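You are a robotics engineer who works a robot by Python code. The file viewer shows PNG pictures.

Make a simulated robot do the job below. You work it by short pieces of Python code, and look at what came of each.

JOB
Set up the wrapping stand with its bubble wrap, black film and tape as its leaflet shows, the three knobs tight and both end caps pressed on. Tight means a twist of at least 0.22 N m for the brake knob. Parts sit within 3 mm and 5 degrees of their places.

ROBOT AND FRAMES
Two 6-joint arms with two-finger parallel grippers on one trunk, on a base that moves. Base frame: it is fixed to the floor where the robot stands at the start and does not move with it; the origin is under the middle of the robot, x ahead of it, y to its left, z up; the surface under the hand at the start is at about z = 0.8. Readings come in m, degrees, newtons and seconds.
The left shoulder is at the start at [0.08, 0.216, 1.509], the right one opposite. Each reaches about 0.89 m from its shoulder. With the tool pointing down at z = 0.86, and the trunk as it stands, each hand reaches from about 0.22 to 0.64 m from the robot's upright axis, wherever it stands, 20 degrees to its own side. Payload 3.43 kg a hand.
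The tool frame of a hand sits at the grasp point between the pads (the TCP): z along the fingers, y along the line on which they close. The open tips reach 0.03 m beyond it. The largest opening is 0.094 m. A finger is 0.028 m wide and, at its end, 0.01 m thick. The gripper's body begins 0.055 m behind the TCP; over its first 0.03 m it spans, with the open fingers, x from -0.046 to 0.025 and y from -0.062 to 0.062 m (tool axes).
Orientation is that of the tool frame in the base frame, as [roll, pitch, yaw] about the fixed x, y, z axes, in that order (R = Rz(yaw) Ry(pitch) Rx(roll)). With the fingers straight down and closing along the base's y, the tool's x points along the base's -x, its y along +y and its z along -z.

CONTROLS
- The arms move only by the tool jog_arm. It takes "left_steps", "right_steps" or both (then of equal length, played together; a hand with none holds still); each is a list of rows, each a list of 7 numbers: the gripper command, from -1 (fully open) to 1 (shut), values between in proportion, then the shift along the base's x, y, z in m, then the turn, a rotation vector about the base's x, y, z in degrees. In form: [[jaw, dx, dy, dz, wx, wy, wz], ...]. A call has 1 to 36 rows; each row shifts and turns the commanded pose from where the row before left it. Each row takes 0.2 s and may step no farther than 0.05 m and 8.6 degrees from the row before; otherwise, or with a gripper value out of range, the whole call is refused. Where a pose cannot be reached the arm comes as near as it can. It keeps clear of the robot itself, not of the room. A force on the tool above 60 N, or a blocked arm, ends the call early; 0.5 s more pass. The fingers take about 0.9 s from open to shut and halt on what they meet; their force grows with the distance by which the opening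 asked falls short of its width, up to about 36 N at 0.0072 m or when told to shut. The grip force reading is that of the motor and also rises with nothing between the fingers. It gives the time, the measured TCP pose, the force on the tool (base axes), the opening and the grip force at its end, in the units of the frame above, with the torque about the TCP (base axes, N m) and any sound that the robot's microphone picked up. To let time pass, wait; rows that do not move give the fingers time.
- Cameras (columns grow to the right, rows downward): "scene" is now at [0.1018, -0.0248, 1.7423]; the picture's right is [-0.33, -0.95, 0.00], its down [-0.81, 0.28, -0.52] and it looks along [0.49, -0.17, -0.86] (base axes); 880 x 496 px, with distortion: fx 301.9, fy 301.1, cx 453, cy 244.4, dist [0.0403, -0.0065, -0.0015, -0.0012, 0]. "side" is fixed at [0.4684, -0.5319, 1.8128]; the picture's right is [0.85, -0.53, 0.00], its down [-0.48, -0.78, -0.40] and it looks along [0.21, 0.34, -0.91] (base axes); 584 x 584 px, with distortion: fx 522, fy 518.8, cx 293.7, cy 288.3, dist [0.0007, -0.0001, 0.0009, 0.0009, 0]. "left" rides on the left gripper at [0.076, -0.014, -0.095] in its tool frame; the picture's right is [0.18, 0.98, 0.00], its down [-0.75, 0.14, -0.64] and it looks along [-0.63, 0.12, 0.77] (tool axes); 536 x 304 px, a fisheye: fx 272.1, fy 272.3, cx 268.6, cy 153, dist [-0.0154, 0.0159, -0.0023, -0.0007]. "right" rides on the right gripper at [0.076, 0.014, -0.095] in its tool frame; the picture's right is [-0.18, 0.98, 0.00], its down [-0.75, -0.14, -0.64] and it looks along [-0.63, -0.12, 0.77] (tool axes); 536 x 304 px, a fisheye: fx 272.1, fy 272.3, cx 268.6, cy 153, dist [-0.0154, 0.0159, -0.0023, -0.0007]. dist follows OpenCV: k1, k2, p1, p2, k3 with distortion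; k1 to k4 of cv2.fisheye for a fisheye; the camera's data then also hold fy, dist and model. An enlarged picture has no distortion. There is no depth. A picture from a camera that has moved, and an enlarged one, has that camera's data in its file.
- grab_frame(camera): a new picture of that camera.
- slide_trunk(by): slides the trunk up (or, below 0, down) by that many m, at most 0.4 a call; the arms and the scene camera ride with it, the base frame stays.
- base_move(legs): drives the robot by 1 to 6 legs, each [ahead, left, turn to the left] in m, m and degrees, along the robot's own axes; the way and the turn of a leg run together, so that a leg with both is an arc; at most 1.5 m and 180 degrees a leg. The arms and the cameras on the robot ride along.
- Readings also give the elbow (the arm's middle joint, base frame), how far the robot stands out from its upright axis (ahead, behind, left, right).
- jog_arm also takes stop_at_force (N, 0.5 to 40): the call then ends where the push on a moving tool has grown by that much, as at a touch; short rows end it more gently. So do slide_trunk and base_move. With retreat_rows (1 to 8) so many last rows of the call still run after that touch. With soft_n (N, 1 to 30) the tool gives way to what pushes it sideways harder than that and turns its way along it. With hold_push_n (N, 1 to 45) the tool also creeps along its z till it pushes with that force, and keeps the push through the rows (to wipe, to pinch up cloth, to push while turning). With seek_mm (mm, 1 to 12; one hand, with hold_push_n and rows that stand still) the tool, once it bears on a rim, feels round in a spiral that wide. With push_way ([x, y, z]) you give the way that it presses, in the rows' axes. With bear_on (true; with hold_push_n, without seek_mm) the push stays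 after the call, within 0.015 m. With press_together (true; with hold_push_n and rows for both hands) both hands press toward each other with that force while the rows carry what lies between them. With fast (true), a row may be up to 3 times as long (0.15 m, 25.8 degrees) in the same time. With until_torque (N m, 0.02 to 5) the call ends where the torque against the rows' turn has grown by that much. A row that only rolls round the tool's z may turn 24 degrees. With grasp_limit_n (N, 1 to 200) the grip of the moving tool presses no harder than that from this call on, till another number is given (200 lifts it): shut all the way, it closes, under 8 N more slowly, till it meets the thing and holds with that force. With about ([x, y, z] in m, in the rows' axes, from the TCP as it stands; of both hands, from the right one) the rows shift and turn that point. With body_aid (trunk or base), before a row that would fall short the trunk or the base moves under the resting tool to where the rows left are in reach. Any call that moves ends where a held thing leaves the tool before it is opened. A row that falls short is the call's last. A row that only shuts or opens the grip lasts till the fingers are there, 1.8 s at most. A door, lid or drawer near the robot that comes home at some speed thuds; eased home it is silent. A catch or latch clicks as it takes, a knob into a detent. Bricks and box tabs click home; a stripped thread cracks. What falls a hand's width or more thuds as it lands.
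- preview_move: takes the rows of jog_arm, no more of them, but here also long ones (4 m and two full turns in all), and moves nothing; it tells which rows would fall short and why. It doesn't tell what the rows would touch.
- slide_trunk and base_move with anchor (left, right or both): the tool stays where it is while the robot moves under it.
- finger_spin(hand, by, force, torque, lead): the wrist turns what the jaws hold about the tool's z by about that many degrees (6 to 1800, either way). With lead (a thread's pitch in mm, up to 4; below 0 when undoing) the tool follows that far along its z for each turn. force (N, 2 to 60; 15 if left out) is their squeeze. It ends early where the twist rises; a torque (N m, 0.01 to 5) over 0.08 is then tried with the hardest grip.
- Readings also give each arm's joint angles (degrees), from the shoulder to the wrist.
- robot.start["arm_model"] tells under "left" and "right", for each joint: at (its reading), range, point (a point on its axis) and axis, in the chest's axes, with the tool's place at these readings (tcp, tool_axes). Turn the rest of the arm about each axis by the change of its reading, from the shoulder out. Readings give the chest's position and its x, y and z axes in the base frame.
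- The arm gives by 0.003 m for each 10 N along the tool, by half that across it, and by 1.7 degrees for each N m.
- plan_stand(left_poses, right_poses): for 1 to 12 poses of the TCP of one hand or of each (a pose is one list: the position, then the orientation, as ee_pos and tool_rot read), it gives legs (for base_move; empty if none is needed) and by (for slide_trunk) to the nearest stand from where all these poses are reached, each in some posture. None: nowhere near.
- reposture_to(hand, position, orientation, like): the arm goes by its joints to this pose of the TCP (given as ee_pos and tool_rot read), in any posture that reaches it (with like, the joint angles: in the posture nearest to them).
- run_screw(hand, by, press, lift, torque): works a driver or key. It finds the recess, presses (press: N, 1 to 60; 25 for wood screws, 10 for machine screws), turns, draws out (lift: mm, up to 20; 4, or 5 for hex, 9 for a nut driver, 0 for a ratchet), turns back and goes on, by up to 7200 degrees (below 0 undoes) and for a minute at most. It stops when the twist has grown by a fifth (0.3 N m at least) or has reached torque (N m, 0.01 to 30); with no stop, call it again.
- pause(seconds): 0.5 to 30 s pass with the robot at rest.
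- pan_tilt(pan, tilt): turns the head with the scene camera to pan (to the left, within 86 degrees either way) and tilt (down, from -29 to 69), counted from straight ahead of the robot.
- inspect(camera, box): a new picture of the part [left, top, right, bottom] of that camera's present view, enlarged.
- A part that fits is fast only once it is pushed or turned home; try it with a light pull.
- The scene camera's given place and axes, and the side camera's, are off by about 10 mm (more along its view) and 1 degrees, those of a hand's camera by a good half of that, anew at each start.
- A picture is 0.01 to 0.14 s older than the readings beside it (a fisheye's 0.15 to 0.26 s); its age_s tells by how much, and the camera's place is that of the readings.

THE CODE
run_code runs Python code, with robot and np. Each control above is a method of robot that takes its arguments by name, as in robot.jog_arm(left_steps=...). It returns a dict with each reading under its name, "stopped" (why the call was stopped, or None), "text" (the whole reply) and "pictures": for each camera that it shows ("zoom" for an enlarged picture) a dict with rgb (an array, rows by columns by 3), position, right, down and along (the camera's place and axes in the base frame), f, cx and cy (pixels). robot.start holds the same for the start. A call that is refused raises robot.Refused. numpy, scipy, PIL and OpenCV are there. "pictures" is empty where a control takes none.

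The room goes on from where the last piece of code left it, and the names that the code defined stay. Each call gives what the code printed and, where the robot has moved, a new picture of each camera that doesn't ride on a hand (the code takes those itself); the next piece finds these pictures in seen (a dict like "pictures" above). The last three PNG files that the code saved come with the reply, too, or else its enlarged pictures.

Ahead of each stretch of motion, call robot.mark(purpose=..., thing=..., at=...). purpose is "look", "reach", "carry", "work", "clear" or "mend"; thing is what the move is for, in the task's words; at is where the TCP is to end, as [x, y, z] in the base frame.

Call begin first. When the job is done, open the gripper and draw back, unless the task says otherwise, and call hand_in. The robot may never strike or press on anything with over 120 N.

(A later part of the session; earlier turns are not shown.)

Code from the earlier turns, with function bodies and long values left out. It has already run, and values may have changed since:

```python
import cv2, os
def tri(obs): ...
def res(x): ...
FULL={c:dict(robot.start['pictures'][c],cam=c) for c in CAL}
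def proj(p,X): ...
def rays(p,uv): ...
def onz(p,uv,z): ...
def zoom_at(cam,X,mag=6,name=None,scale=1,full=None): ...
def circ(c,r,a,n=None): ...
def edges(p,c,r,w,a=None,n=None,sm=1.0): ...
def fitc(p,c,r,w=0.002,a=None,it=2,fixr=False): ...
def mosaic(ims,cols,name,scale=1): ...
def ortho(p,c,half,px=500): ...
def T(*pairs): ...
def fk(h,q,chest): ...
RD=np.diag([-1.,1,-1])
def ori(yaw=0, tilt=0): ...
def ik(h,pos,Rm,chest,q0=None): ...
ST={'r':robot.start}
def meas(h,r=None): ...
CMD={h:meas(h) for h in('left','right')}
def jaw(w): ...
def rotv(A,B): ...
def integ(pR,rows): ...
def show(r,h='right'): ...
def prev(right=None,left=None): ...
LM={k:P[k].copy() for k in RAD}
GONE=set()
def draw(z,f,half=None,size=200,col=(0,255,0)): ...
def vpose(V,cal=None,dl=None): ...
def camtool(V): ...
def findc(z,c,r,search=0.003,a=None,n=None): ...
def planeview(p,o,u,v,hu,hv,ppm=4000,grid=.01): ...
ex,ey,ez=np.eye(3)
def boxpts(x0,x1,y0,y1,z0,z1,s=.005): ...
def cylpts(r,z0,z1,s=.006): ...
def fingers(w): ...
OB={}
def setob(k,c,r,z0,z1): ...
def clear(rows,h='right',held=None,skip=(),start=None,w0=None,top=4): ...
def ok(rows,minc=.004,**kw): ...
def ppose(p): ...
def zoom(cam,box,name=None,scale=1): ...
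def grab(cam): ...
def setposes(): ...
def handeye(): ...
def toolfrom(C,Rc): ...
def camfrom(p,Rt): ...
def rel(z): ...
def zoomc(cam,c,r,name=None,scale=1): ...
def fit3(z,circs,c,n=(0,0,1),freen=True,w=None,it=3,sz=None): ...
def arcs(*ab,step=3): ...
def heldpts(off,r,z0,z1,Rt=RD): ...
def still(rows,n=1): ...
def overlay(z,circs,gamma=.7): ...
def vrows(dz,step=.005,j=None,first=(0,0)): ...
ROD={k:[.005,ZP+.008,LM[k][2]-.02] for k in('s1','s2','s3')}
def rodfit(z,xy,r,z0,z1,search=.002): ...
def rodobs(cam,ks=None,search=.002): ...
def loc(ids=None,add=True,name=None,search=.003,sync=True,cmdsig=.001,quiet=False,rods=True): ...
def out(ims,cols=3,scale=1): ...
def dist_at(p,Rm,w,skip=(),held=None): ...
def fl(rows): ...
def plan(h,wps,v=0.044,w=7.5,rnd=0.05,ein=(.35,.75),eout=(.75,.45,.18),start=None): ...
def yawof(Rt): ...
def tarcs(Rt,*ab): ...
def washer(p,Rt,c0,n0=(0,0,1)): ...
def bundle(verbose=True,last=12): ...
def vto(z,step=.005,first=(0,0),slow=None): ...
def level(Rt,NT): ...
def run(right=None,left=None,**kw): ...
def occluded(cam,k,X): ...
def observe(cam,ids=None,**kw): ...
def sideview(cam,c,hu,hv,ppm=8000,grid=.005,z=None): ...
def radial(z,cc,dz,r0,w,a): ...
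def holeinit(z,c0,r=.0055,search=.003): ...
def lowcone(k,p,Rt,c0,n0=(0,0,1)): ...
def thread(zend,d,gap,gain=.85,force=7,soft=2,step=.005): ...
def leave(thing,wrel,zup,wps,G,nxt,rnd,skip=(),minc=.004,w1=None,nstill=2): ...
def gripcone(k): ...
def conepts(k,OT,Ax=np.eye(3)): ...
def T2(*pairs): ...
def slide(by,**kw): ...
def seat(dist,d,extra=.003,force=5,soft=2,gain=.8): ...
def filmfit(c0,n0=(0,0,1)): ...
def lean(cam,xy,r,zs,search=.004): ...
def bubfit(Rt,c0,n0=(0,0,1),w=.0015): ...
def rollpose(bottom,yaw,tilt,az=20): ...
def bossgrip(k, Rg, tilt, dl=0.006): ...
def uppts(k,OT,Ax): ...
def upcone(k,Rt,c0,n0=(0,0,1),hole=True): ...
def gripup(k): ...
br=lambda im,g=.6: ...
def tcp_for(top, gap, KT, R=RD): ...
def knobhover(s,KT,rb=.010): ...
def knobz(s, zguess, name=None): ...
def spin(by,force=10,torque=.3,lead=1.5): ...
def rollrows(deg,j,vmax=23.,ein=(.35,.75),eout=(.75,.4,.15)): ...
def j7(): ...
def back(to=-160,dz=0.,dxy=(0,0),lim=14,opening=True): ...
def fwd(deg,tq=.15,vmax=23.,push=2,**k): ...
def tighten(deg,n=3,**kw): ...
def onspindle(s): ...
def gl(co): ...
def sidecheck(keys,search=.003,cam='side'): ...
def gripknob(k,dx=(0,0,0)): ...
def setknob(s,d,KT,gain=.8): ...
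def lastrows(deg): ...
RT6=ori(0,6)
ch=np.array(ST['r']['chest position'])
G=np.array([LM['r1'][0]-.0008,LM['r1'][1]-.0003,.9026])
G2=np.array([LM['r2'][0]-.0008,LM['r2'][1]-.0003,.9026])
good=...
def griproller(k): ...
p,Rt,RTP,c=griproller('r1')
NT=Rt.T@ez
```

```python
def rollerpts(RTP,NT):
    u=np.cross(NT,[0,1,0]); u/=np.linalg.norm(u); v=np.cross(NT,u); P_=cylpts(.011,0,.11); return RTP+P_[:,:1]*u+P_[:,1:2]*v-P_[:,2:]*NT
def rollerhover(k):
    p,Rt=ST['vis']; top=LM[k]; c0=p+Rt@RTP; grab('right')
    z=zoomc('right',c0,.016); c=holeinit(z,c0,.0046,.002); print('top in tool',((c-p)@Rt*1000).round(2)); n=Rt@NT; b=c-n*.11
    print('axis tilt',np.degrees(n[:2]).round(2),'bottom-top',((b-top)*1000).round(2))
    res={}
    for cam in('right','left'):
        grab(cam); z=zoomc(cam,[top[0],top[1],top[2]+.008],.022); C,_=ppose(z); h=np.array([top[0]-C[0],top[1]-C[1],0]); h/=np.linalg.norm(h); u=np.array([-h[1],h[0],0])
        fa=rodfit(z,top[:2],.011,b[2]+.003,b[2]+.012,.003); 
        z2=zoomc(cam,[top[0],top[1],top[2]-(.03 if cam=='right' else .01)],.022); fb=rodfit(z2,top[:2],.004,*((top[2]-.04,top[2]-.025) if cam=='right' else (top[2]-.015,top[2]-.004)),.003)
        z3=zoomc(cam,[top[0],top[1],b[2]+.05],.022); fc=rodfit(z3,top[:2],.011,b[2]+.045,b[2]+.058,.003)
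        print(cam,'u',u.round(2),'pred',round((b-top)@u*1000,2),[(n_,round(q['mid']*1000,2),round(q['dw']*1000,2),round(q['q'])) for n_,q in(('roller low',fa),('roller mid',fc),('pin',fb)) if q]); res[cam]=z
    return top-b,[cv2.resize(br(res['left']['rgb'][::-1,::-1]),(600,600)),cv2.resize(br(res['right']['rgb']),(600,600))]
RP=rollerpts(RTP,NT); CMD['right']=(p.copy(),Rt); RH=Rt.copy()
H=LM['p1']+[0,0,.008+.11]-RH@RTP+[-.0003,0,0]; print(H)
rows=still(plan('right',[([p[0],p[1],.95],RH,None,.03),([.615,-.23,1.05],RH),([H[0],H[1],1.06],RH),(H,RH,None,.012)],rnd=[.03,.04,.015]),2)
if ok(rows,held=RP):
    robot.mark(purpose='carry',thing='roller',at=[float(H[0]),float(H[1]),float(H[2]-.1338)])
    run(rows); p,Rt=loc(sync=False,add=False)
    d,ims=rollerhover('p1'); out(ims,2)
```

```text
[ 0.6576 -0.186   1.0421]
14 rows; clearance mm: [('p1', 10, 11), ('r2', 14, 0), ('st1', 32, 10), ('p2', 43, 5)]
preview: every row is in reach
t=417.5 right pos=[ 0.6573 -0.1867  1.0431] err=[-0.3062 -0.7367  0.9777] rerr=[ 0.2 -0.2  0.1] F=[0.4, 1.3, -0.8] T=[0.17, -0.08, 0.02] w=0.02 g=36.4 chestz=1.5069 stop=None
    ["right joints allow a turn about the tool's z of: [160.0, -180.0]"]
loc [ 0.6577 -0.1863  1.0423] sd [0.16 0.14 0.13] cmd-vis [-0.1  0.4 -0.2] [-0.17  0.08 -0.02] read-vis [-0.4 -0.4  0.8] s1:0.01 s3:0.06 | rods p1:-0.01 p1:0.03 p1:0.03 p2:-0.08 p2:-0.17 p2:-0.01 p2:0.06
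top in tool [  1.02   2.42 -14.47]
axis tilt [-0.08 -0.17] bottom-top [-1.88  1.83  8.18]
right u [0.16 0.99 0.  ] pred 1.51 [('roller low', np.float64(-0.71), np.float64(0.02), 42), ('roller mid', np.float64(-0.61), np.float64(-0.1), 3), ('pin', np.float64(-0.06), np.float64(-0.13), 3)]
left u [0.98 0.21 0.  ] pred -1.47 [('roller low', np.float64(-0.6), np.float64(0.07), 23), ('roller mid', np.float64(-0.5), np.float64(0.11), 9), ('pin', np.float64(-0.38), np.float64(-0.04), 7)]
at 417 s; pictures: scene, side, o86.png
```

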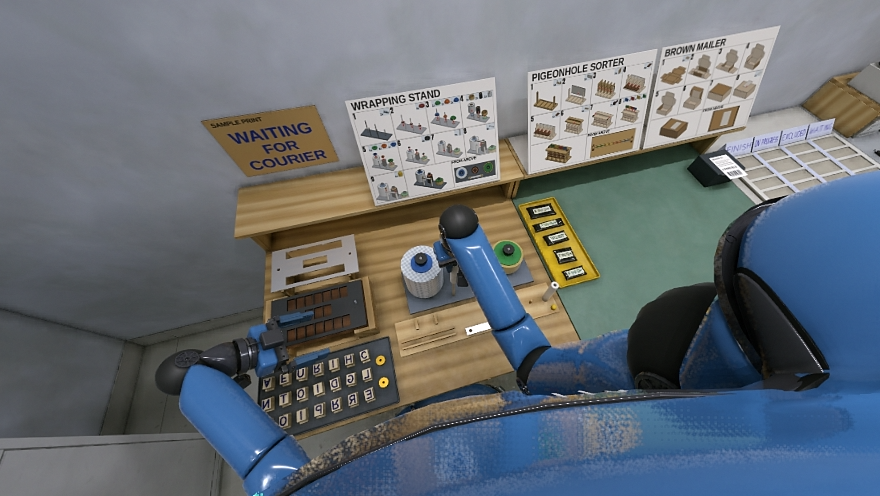

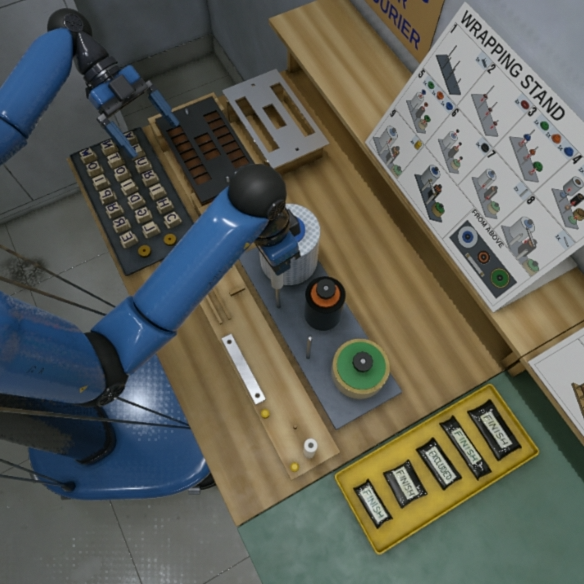

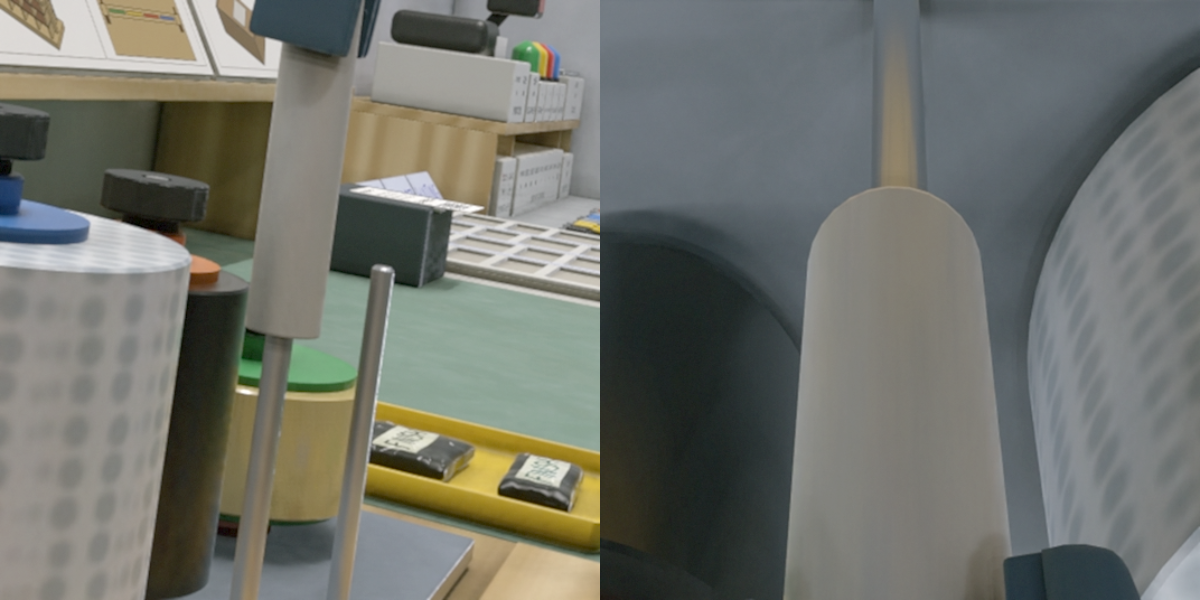

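```python
grab('right'); grab('left'); grab('side')
z=zoomc('right',p+Rt@RTP+[0,0,-.01],.03); zl=zoomc('left',p+[0,0,-.01],.05); zs=zoomc('side',[.5559,-.4102,.815],.02); zs2=zoomc('left',[.5559,-.4102,.815],.02)
out([cv2.resize(br(q),(600,600)) for q in(z['rgb'],zl['rgb'][::-1,::-1],zs['rgb'],zs2['rgb'][::-1,::-1])],2)
print(ST['r']['text'])
```

```text
time_s: 417.5
left_ee_pos: [0.5968, 0.1944, 1.0201]
left_tool_rot: [-179.9, 52.2, 104.1]
left_ft_force: [-0.9, -0.5, 0.9]
left_mean force: [-0.16, -0.04, -0.14]
left_ft_torque: [0.0, -0.05, 0.03]
left_grip_width: 0.0939
left_finger_force: 0.1
left_joint angles: [33.8, -6.3, 0.0, 103.5, 52.3, -110.0, -96.4]
left_elbow: [0.2914, 0.1714, 1.1433]
right_ee_pos: [0.6573, -0.1867, 1.0431]
right_tool_rot: [-180.0, 6.1, -179.5]
right_ft_force: [0.4, 1.3, -0.8]
right_mean force: [0.21, 0.86, -0.26]
right_ft_torque: [0.17, -0.08, 0.02]
right_grip_width: 0.02
right_finger_force: 36.4
right_joint angles: [-11.4, 1.5, 0.0, 113.6, -1.2, -109.1, 10.4]
right_elbow: [0.3377, -0.2472, 1.1461]
right joints allow a turn about the tool's z of: [160.0, -180.0]
trunk travel left (down, up): [-0.838, 0.002]
robot x, y, heading: [0.2149, -0.0396, -0.2]
stands out: [0.484, 0.387, 0.454, 0.344]
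chest position: [0.2137, -0.0398, 1.5069]
chest axes: [[1.0, -0.0017, -0.0001], [0.0017, 1.0, -0.0002], [0.0001, 0.0002, 1.0]]
head pan, tilt: [-19.0, 59.0]
at 417 s; pictures: o87.png
```

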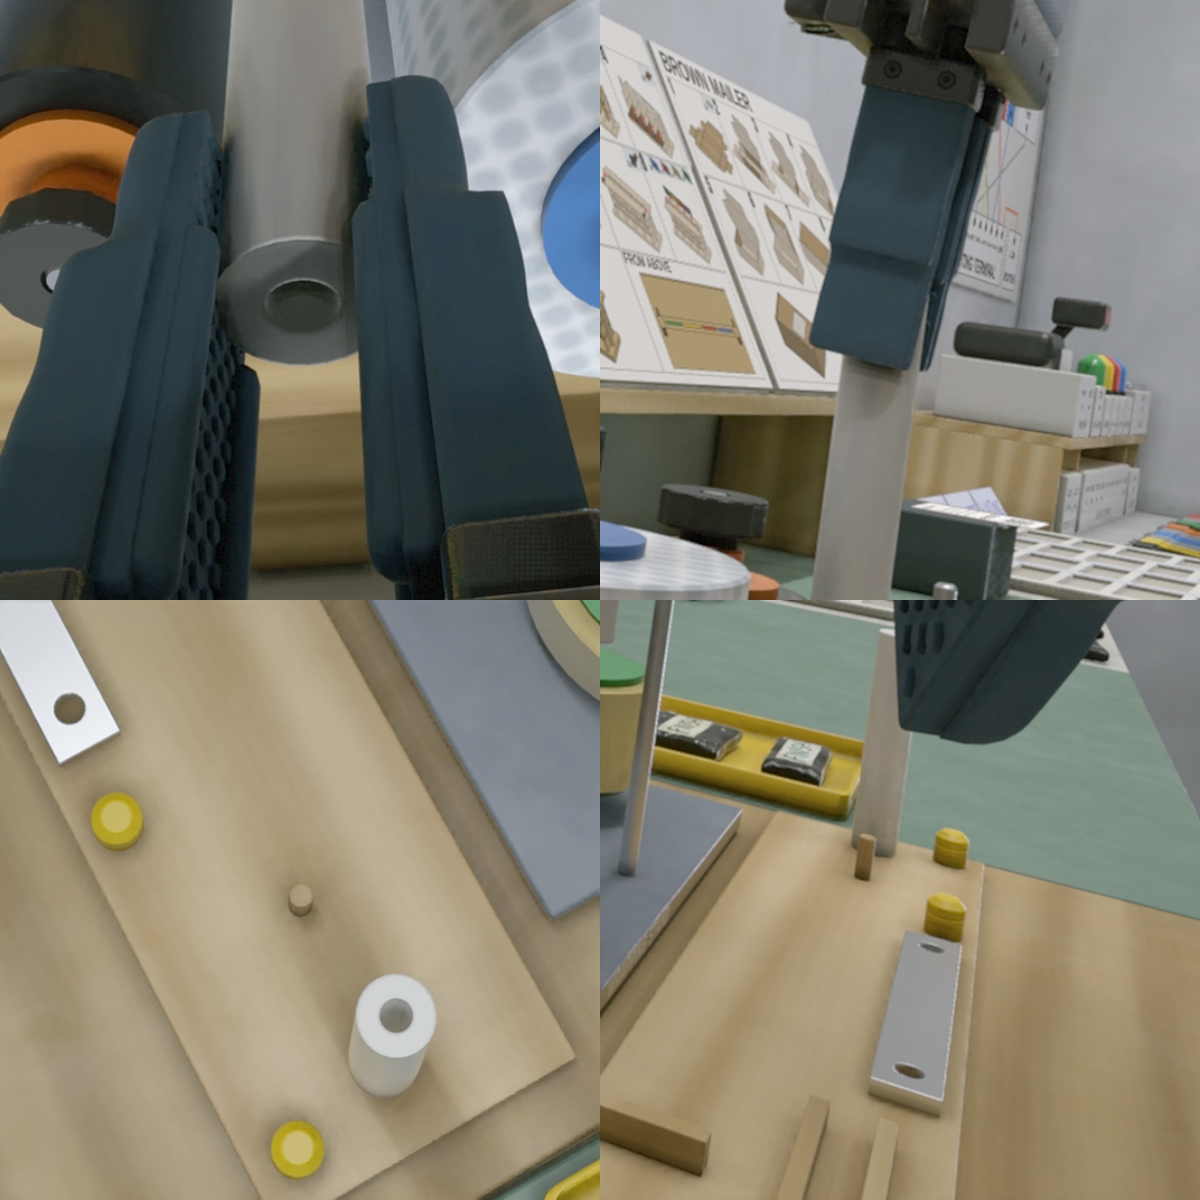

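```python
NEW=sidecheck(('r2','h1','h2','s3','p2'))
grab('right'); c0=p+Rt@RTP-[0,0,.014]; z=zoomc('right',c0,.018)
best=None
for dz in np.arange(-.026,-.004,.003):
    c1=p+Rt@RTP+[0,0,dz]; f=findc(z,c1,.0046,.001)
    if f: print(round(dz*1000),((f['c']-c1)*1000).round(1),round(f['r']*1000,2),round(f['inl'],2))
grab('left'); zl=zoomc('left',[LM['p1'][0],LM['p1'][1],.938],.022)
im=br(zl['rgb']).copy()
for zz in(.9284,.9334,.9384,.9434):
    uv=proj(zl,circ(np.array([LM['p1'][0],LM['p1'][1],zz]),.011,np.radians(np.arange(20,190,10))))
    for u in uv: cv2.circle(im,(int(u[0]),int(u[1])),1,(255,0,0) if zz==.9384 else (0,255,0),-1)
out([cv2.resize(im[::-1,::-1],(900,900)),cv2.resize(br(z['rgb']),(900,900))],2)
```

```text
r2 [ 0.553  -0.4626  0.9166] [ 0.2  0.5 -0. ] 4.58 1.0
h1 [ 0.5334 -0.1975  0.8124] [0.1 0.8 0. ] 4.94 0.98
h2 [ 0.5261 -0.3212  0.8123] [0.1 0.7 0. ] 5.0 1.0
s3 [ 0.7123 -0.3891  0.9101] [0.1 0.  0. ] 4.04 1.0
p2 [ 0.6498 -0.3093  0.9384] [ 0.  -0.1  0. ] 2.47 1.0
-26 [0.8 1.  0.7] 4.74 0.12
-23 [0.7 0.6 0.3] 4.57 0.19
-20 [-0.5  1.  -0.7] 4.64 0.27
-17 [1.2 0.6 0.7] 4.84 0.19
-14 [-0.3  0.1 -0.1] 4.5 0.57
-11 [1.1 0.8 0.7] 4.7 0.23
-8 [-0.7  1.  -0.7] 4.59 0.29
-5 [ 0.3 -0.5  0.6] 4.72 0.18
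at 417 s; pictures: o88.png
```

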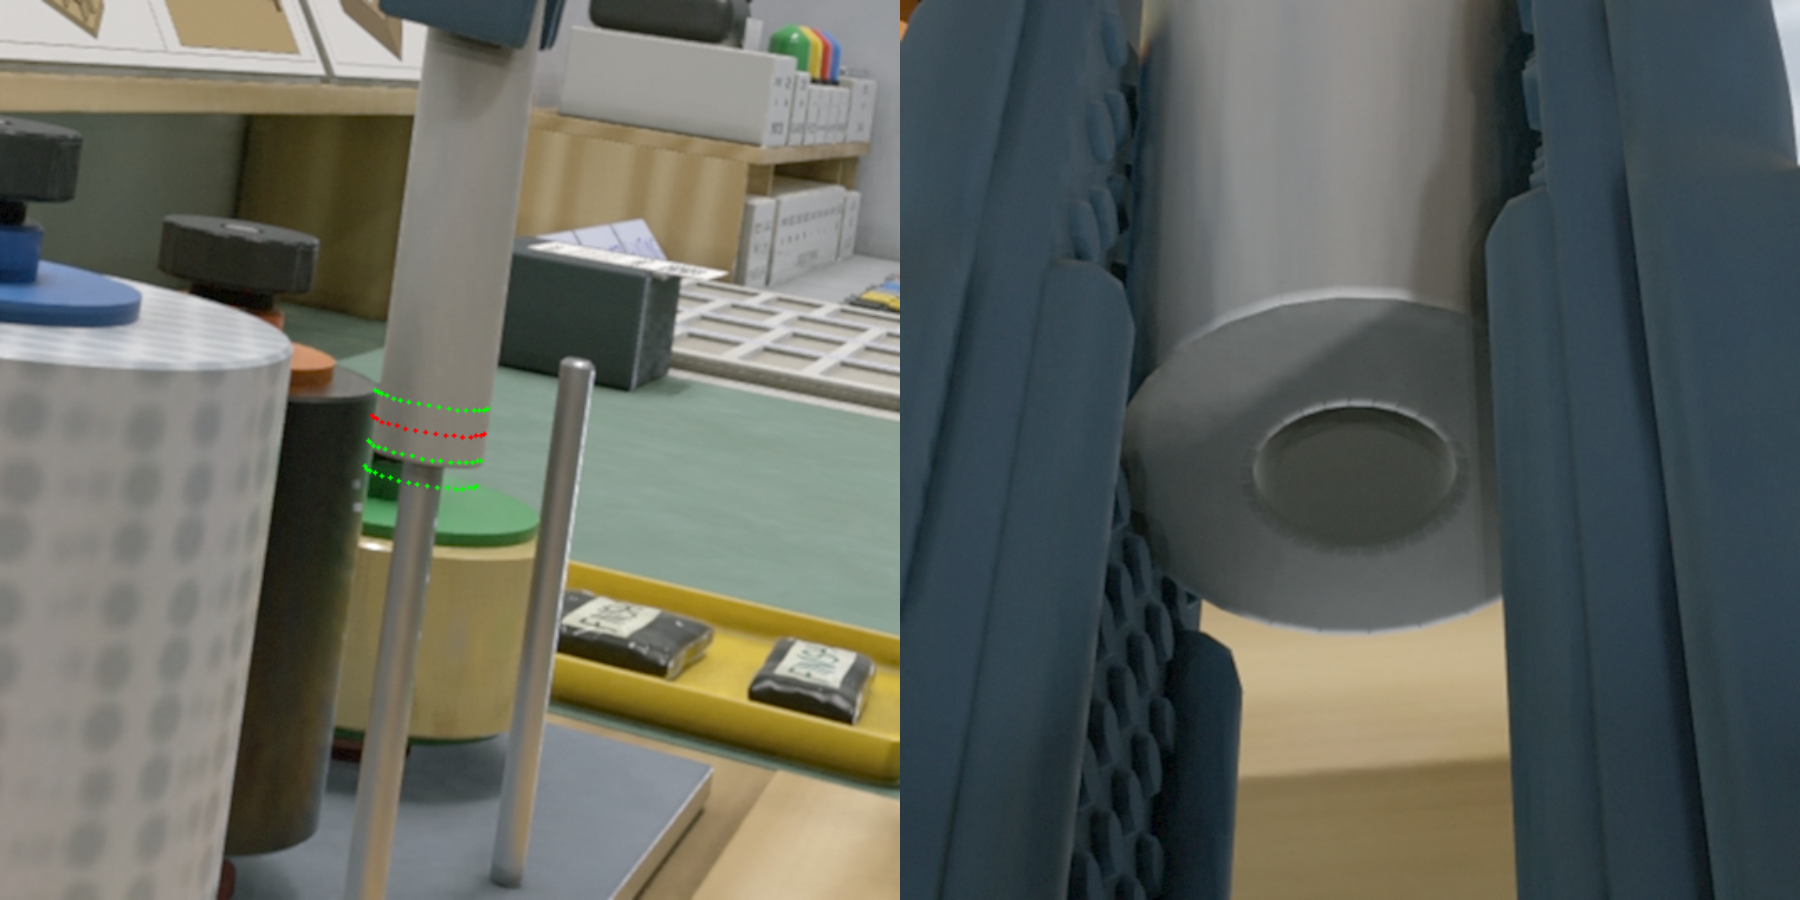

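```python
for k in('r2','h1','h2'): LM[k]=NEW[k].copy()
OB['r2']=[(LM['r2'][:2].copy(),.011,.8,.9166)]; OB['peg1']=[(np.array([.556,-.409]),.004,.8,.832)]
RTP=RTP+Rt.T@np.array([0,0,-.0138])
p,Rt=ST['vis']; CMD['right']=(p.copy(),CMD['right'][1])
rows=vrows(-.113,.005,first=(.0002,.0007))+vrows(-.004,.002)+vrows(-.006,.0012)
print(dist_at(p+[0,0,-.1203],Rt,.032,skip=('p1',)))
r=run(rows,stop_at_force=6,soft_n=2)
p,Rt=loc(sync=False,add=False,cmdsig=None); print('roller top',p+Rt@RTP)
grab('left'); zl=zoomc('left',[LM['p1'][0],LM['p1'][1],.83],.03); z=zoomc('right',p+Rt@RTP,.03)
out([cv2.resize(br(zl['rgb'][::-1,::-1]),(600,600)),cv2.resize(br(z['rgb']),(600,600))],2)
```

```text
[('st1', np.float64(10.1)), ('st2', np.float64(19.9)), ('s2', np.float64(41.7))]
t=423.7 right pos=[ 0.6588 -0.1851  0.9245] err=[0.9434 0.5327 5.2032] rerr=[-0.3  0.   0. ] F=[0.8, 0.9, 0.8] T=[0.07, -0.04, -0.02] w=0.02 g=35.4 chestz=1.5069 stop=stopped in row 29 (right hand): the force on the tool changed by as much as was asked; the commanded pose now lies on the row's line, as far along as the tool got
    ["right joints allow a turn about the tool's z of: [160.0, -180.0]", "stopped in row 29 (right hand): the force on the tool changed by as much as was asked; the commanded pose now lies on the row's line, as far along as the tool got"]
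loc [ 0.6578 -0.1857  0.9241] sd [0.25 0.14 0.28] cmd-vis [0.5 1.3 0.4] [ 0.02 -0.01  0.05] read-vis [1.  0.6 0.4] s3:0.07 p1:0.52 | rods p1:-0.02 p2:0.12 p2:0.05
roller top [ 0.6571 -0.1852  0.9246]
at 424 s; pictures: scene, side, o89.png
```

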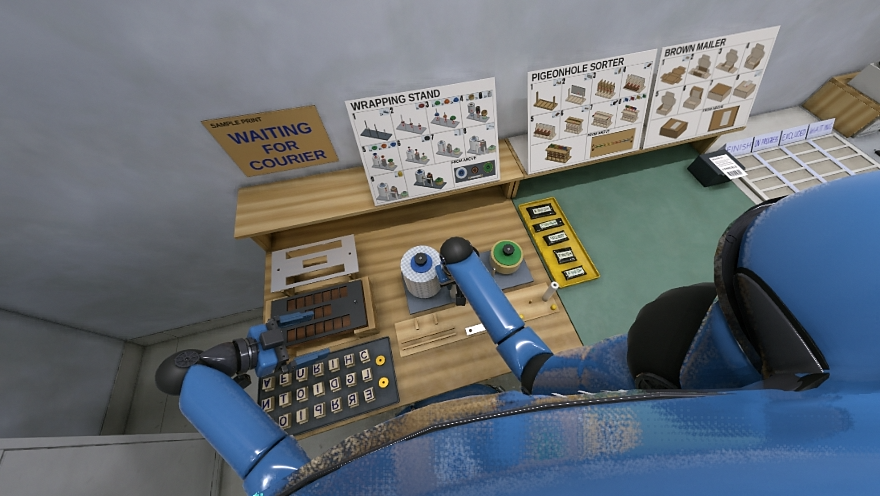

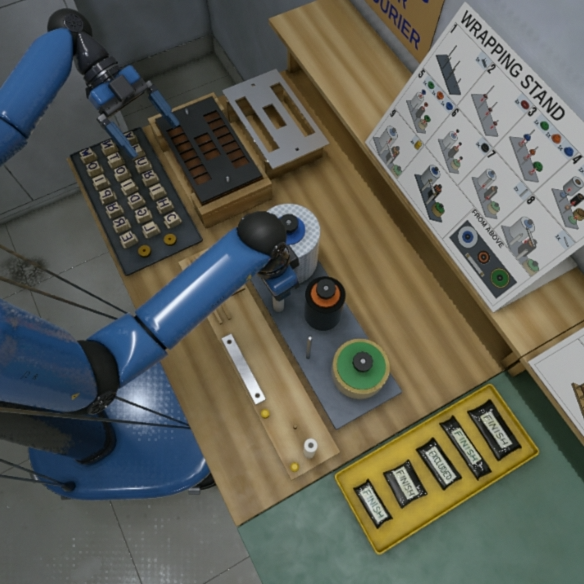

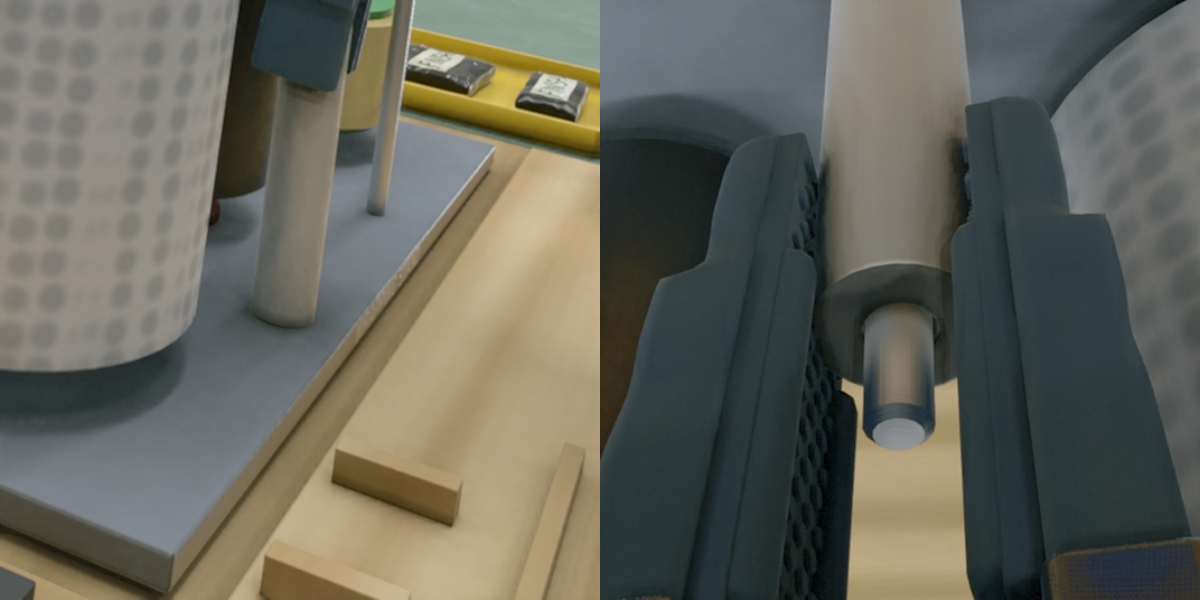

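```python
CMD['right']=(p.copy(),Rt); OB['ro1']=[(LM['p1'][:2].copy(),.011,.8,.9226)]; ROD['p1'][1]=2
RT8=ori(0,8); G=np.array([LM['r2'][0]-.002,LM['r2'][1]-.0003,.9186])
good=leave('roller',.033,.99,[([G[0],G[1],.985],RT8,jaw(.034)),([G[0],G[1],.955],RT8,None,.03),(G,RT8,None,.02)],G,'roller',rnd=[.016,.03,0],minc=.004)
if good:
    print(dist_at(G,RT8,.034)); p,Rt=loc(sync=False,add=False,cmdsig=None)
    z=zoomc('right',LM['r2'],.03)
    out([cv2.resize(br(z['rgb']),(608,608)),cv2.resize(br(FULL['right']['rgb']),(1072,608))],2)
```

```text
16 rows; clearance mm: [('ro1', 5, 0), ('r2', 6, 10), ('p1', 9, 2), ('st1', 9, 0)]
preview: every row is in reach
t=424.4 right pos=[ 0.6588 -0.1851  0.9241] err=[ 0.9617  0.5735 -0.0214] rerr=[ 0. -0.  0.] F=[0.0, -0.1, 0.4] T=[0.0, -0.03, 0.03] w=0.0331 g=0.0 chestz=1.5069 stop=None
    ["right joints allow a turn about the tool's z of: [160.0, -180.0]"]
t=427.7 right pos=[ 0.552  -0.4639  0.92  ] err=[ 1.0379 -1.0095  1.4   ] rerr=[ 0.4 -0.1  0.4] F=[1.0, 0.6, -0.2] T=[0.02, 0.02, -0.01] w=0.0339 g=0.0 chestz=1.5069 stop=None
    ["right joints allow a turn about the tool's z of: [210.0, -130.0]"]
[('r2', np.float64(5.7)), ('peg1', np.float64(60.3)), ('c2', np.float64(66.1))]
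loc [ 0.551  -0.4641  0.9194] sd [0.3  0.08 0.28] cmd-vis [ 0.   1.2 -0.8] [-0.36  0.2  -0.27] read-vis [1.  0.2 0.6] r2:0.01 | rods p2:-0.01 p2:-0.01 p2:0.01 p2:0.01
at 428 s; pictures: scene, side
```

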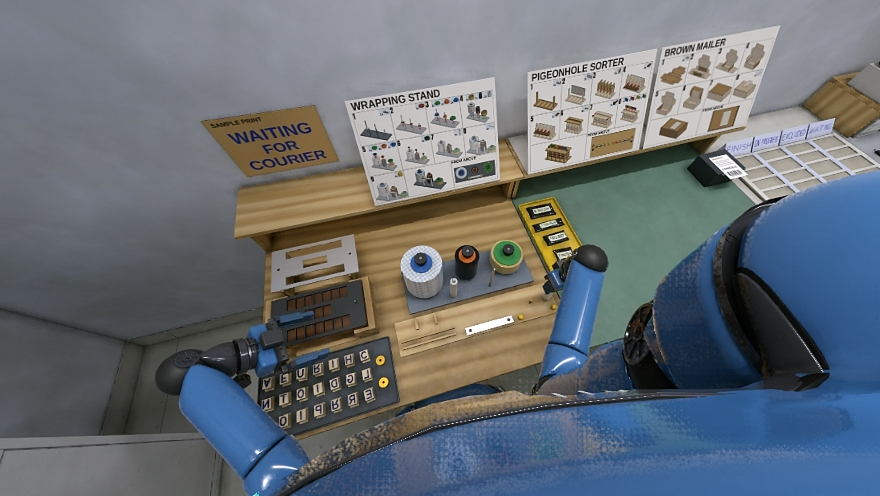

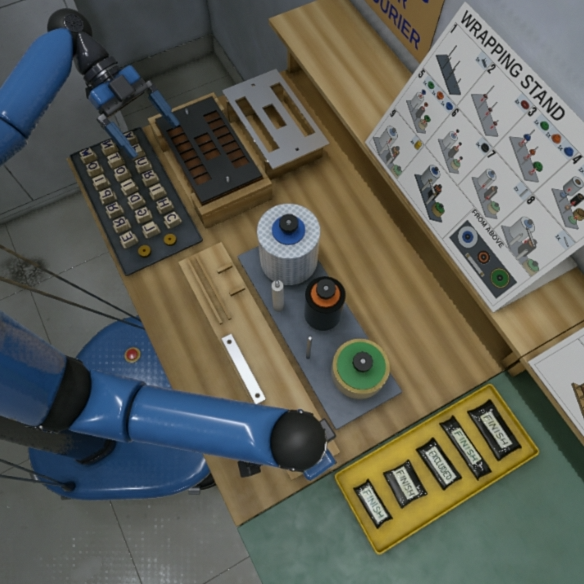

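```python
CMD['right']=(p.copy(),Rt)
r=run([[1.,0.,.001,0.,-.3,0,0],[1.,0.,0,0,0,0,0]]); GONE.add('r2'); OB.pop('r2',None)
p,Rt=loc(sync=False,add=False,cmdsig=.001)
z=zoomc('right',LM['r2'],.016); c=holeinit(z,LM['r2'],.0046,.002); RTP=(c-p)@Rt; print('hole',c,'in tool',RTP*1000)
o_=lean('right',c[:2],.011,[(.812,.825),(.845,.86)],.002); o_=lean('left',c[:2],.011,[(.812,.825),(.845,.86)],.002)
NT=Rt.T@ez; out([br(z['rgb'])])
```

```text
t=428.5 right pos=[ 0.5519 -0.4631  0.9195] err=[0.9499 0.0168 0.0545] rerr=[-0.2  0.1  0.1] F=[0.1, 0.2, -0.8] T=[-0.06, 0.01, 0.01] w=0.0208 g=36.2 chestz=1.5069 stop=None
    ["right joints allow a turn about the tool's z of: [210.0, -130.0]"]
loc [ 0.5513 -0.4627  0.9191] sd [0.56 0.43 0.7 ] cmd-vis [-0.3 -0.4  0.3] [ 0.16 -0.15 -0.01] read-vis [ 0.6 -0.4  0.4]  | rods p2:-0.02 p2:0.02 p2:0.02 p2:-0.00
hole [ 0.5526 -0.4623  0.9166] in tool [-0.9879  0.3864  2.6977]
right 0.812 mid -0.36 dw -0.01 q 55.6
right 0.845 mid -0.3 dw -0.29 q 15.0
left 0.812 mid 0.22 dw 0.44 q 5.4
left 0.845 mid 0.92 dw -0.72 q 0
at 429 s; pictures: scene, side, o91.png
```

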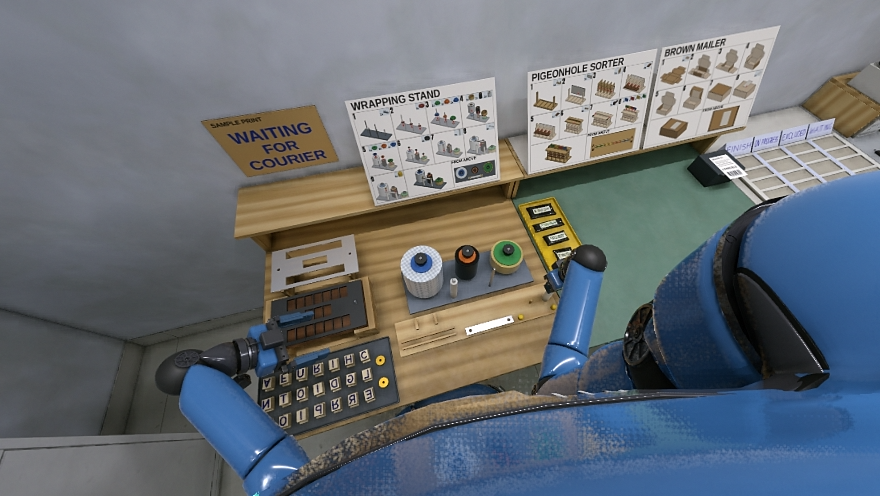

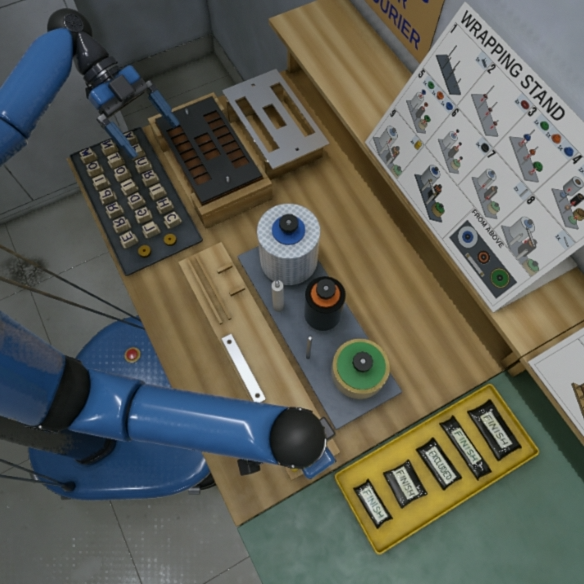

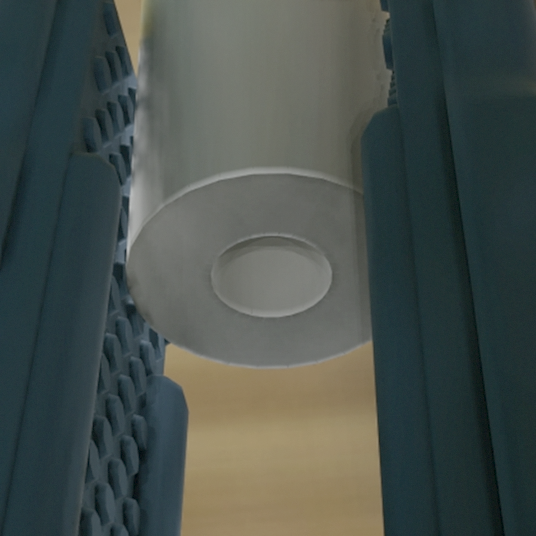

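```python
RP=rollerpts(RTP,NT); CMD['right']=(p.copy(),Rt); RH=Rt.copy()
H=LM['p2']+[0,0,.014+.11]-RH@RTP+[-.0002,.0002,0]; print(H)
rows=still(plan('right',[([p[0],p[1],.985],RH,None,.028),([.618,-.355,1.068],RH),([H[0],H[1],1.076],RH),(H,RH,None,.012)],rnd=[.028,.035,.01]),2)
if ok(rows,held=RP):
    robot.mark(purpose='carry',thing='roller',at=[float(H[0]),float(H[1]),float(H[2]-.1398)])
    run(rows); p,Rt=loc(sync=False,add=False)
    d,ims=rollerhover('p2'); z=zoomc('right',p+Rt@RTP,.016); out(ims+[cv2.resize(br(z['rgb']),(600,600))],3)
```

```text
[ 0.6482 -0.3094  1.0649]
13 rows; clearance mm: [('p2', 16, 11), ('c2', 19, 0), ('peg1', 38, 0), ('st2', 48, 10)]
preview: every row is in reach
t=431.3 right pos=[ 0.6487 -0.3091  1.0652] err=[0.5099 0.2895 0.2612] rerr=[ 0.  -0.  -0.1] F=[0.8, -0.5, -0.6] T=[-0.02, -0.02, 0.0] w=0.0208 g=36.1 chestz=1.5069 stop=None
    ["right joints allow a turn about the tool's z of: [180.0, -160.0]"]
loc [ 0.6485 -0.309   1.0653] sd [0.15 0.13 0.14] cmd-vis [-0.3 -0.4 -0.3] [-0.07  0.01  0.11] read-vis [ 0.2 -0.1 -0.1] s1:0.07 s2:0.08 s3:0.01 | rods p2:0.05 p2:0.03 p2:0.05
top in tool [-1.01  0.37  2.7 ]
axis tilt [-0.01 -0.07] bottom-top [ 0.16  0.7  14.32]
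right u [0.17 0.99 0.  ] pred 0.72 [('roller low', np.float64(0.36), np.float64(-0.01), 33), ('roller mid', np.float64(0.48), np.float64(-0.01), 19), ('pin', np.float64(-0.0), np.float64(-0.25), 7)]
left u [0.99 0.15 0.  ] pred 0.27 [('roller low', np.float64(0.02), np.float64(0.28), 37), ('roller mid', np.float64(0.68), np.float64(0.08), 14), ('pin', np.float64(-0.2), np.float64(0.16), 8)]
at 431 s; pictures: scene, side, o92.png
```

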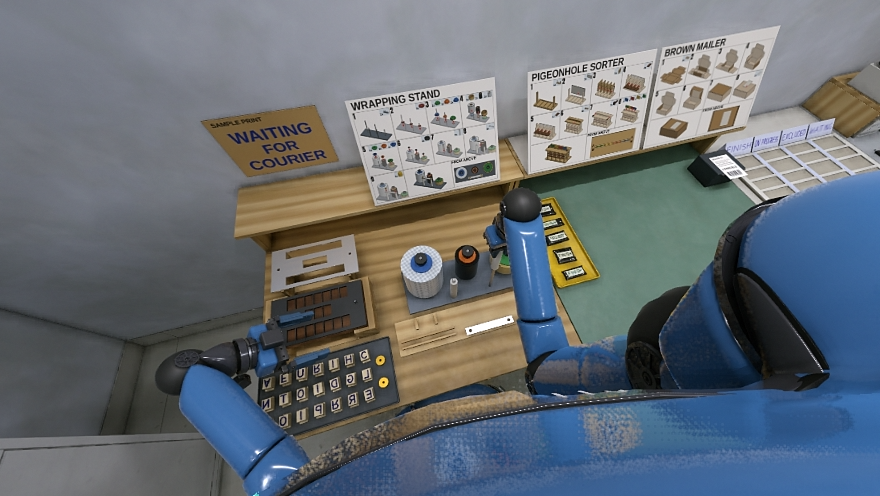

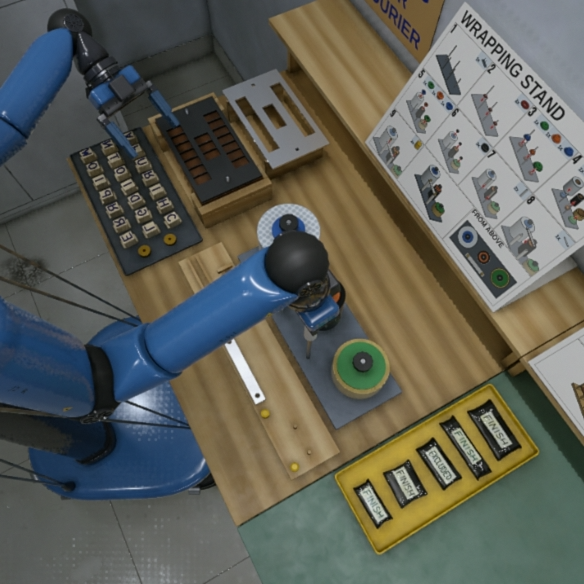

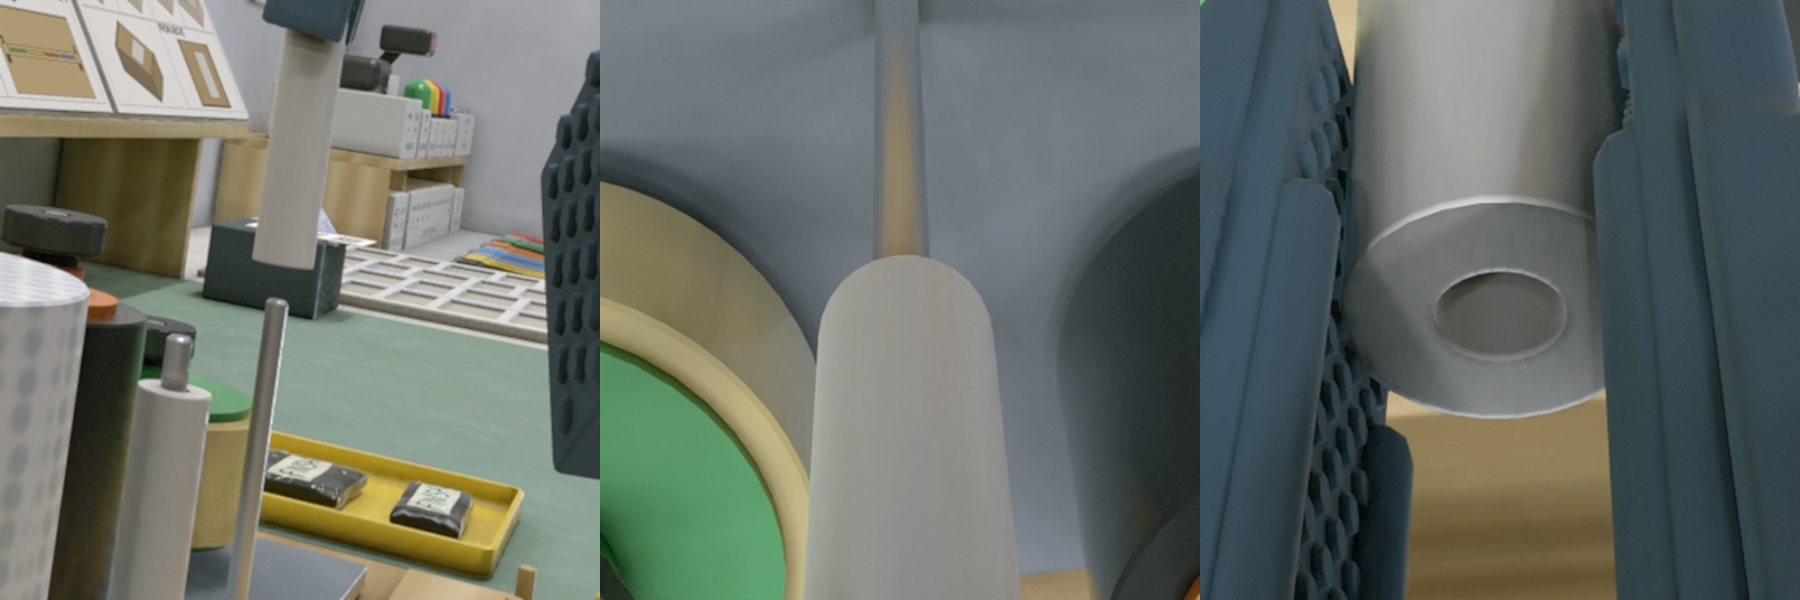

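```python
p,Rt=ST['vis']; CMD['right']=(p.copy(),CMD['right'][1])
rows=vrows(-.010,.005,first=(-.0001,-.0003))+vrows(-.007,.0035)+vrows(-.115,.005)+vrows(-.005,.0025)+vrows(-.006,.0012); print(len(rows))
print(dist_at(p+[0,0,-.140],Rt,.033,skip=('p2',)))
r=run(rows,stop_at_force=6,soft_n=2)
p,Rt=loc(sync=False,add=False,cmdsig=None); print('roller top',p+Rt@RTP)
grab('left'); zl=zoomc('left',[LM['p2'][0],LM['p2'][1],.86],.05); z=zoomc('right',p+Rt@RTP,.03)
out([cv2.resize(br(zl['rgb'][::-1,::-1]),(600,600)),cv2.resize(br(z['rgb']),(600,600))],2)
```

```text
34
[('st2', np.float64(24.0)), ('st3', np.float64(25.5)), ('s2', np.float64(45.8))]
t=438.4 right pos=[ 0.6479 -0.3104  0.9278] err=[-0.5096 -1.0985  5.5408] rerr=[0.  0.1 0. ] F=[0.5, -0.3, 1.4] T=[-0.04, 0.07, 0.0] w=0.0208 g=35.7 chestz=1.5069 stop=stopped in row 34 (right hand): the force on the tool changed by as much as was asked; the commanded pose now lies on the row's line, as far along as the tool got
    ["right joints allow a turn about the tool's z of: [180.0, -160.0]", "stopped in row 34 (right hand): the force on the tool changed by as much as was asked; the commanded pose now lies on the row's line, as far along as the tool got"]
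loc [ 0.6479 -0.3096  0.9263] sd [0.45 0.22 0.28] cmd-vis [-0.5 -0.1  1.5] [-0.01  0.02  0.08] read-vis [-0.  -0.8  1.5] s3:0.01 | rods p2:-0.02
roller top [ 0.6493 -0.3092  0.9238]
at 438 s; pictures: scene, side, o93.png
```

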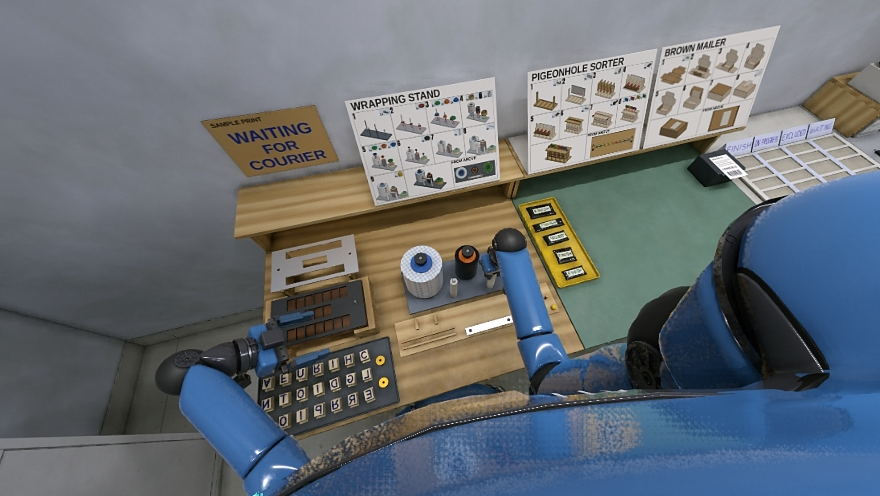

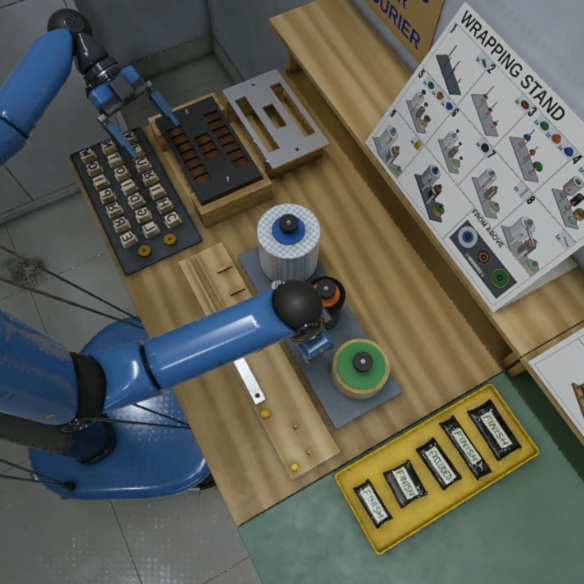

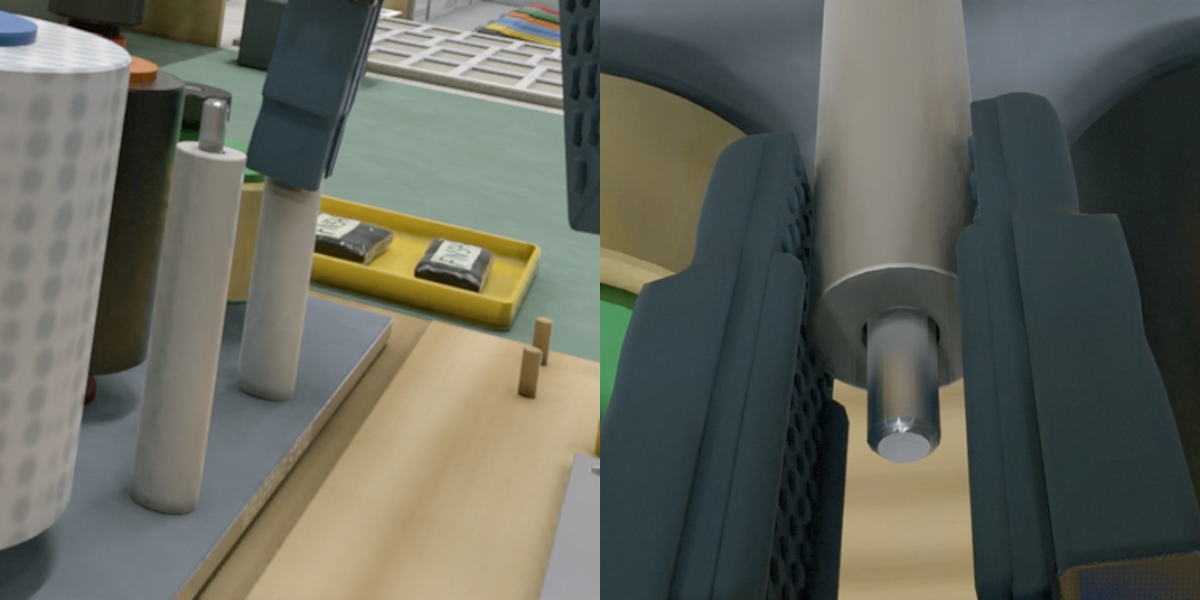

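```python
NEW=sidecheck(('h2',)); dsh=NEW['h2']-LM['h2']
if np.linalg.norm(dsh)>.0002: LM['h2']=NEW['h2'].copy(); LM['h1']=LM['h1']+dsh
CMD['right']=(p.copy(),Rt); OB['ro2']=[(LM['p2'][:2].copy(),.011,.8,.9226)]; ROD['p2'][1]=2; OB['peg2']=[(np.array([.553,-.4626]),.004,.8,.832)]
bd=LM['h1']-LM['h2']; bd[2]=0; print('hole spacing',np.linalg.norm(bd),'pins',np.linalg.norm(LM['p1']-LM['p2'])); bd/=np.linalg.norm(bd); byaw=np.degrees(np.arctan2(bd[1],bd[0])); print(byaw)
RB=ori(byaw); bc=(LM['h1']+LM['h2'])/2
G=np.array([bc[0],bc[1],.8385])-.010*bd+RB@[0,-.0003,0]
good=leave('roller',.033,.99,[([.56,-.28,.985],ori(45,3),jaw(.036)),([G[0],G[1],.91],ori(byaw-8),None),([G[0],G[1],.865],RB,None,.03),(G,RB,None,.013)],G,'bar',rnd=[.016,.04,.03,0],minc=.004)
if good:
    print(dist_at(G,RB,.036)); p,Rt=loc(sync=False,add=False,cmdsig=.001)
    grab('left'); zl=zoomc('left',[G[0],G[1],.815],.04)
    out([cv2.resize(br(zl['rgb'][::-1,::-1]),(608,608)),cv2.resize(br(FULL['right']['rgb']),(1072,608))],2)
```

```text
h2 [ 0.5261 -0.3212  0.8123] [0. 0. 0.] 4.99 1.0
hole spacing 0.12393856240792916 pins 0.12396643747893993
86.6422951171269
20 rows; clearance mm: [('ro2', 5, 0), ('bar', 6, 16), ('p2', 12, 0), ('st2', 25, 0)]
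preview: every row is in reach
t=439.1 right pos=[ 0.648  -0.3103  0.9276] err=[ 0.0762 -0.7079  1.273 ] rerr=[-0.   0.   0.1] F=[0.1, 0.0, 0.4] T=[-0.02, 0.0, 0.01] w=0.033 g=0.1 chestz=1.5069 stop=None
    ["right joints allow a turn about the tool's z of: [180.0, -160.0]"]
t=443.2 right pos=[ 0.5311 -0.2697  0.8386] err=[ 1.6267 -0.3408  0.1   ] rerr=[ 0.1 -0.  -0.2] F=[-0.8, -0.7, 0.1] T=[-0.04, 0.0, 0.01] w=0.036 g=0.1 chestz=1.5069 stop=None
    ["right joints allow a turn about the tool's z of: [260.0, -80.0]"]
[('bar', np.float64(6.3)), ('ro2', np.float64(58.8)), ('p2', np.float64(65.8))]
loc [ 0.5309 -0.2689  0.8376] sd [0.07 0.1  0.17] cmd-vis [-1.5 -0.5  0.9] [-0.05 -0.06  0.23] read-vis [ 0.2 -0.8  1. ] h1:0.02 h2:0.02 | rods
at 443 s; pictures: scene, side
```

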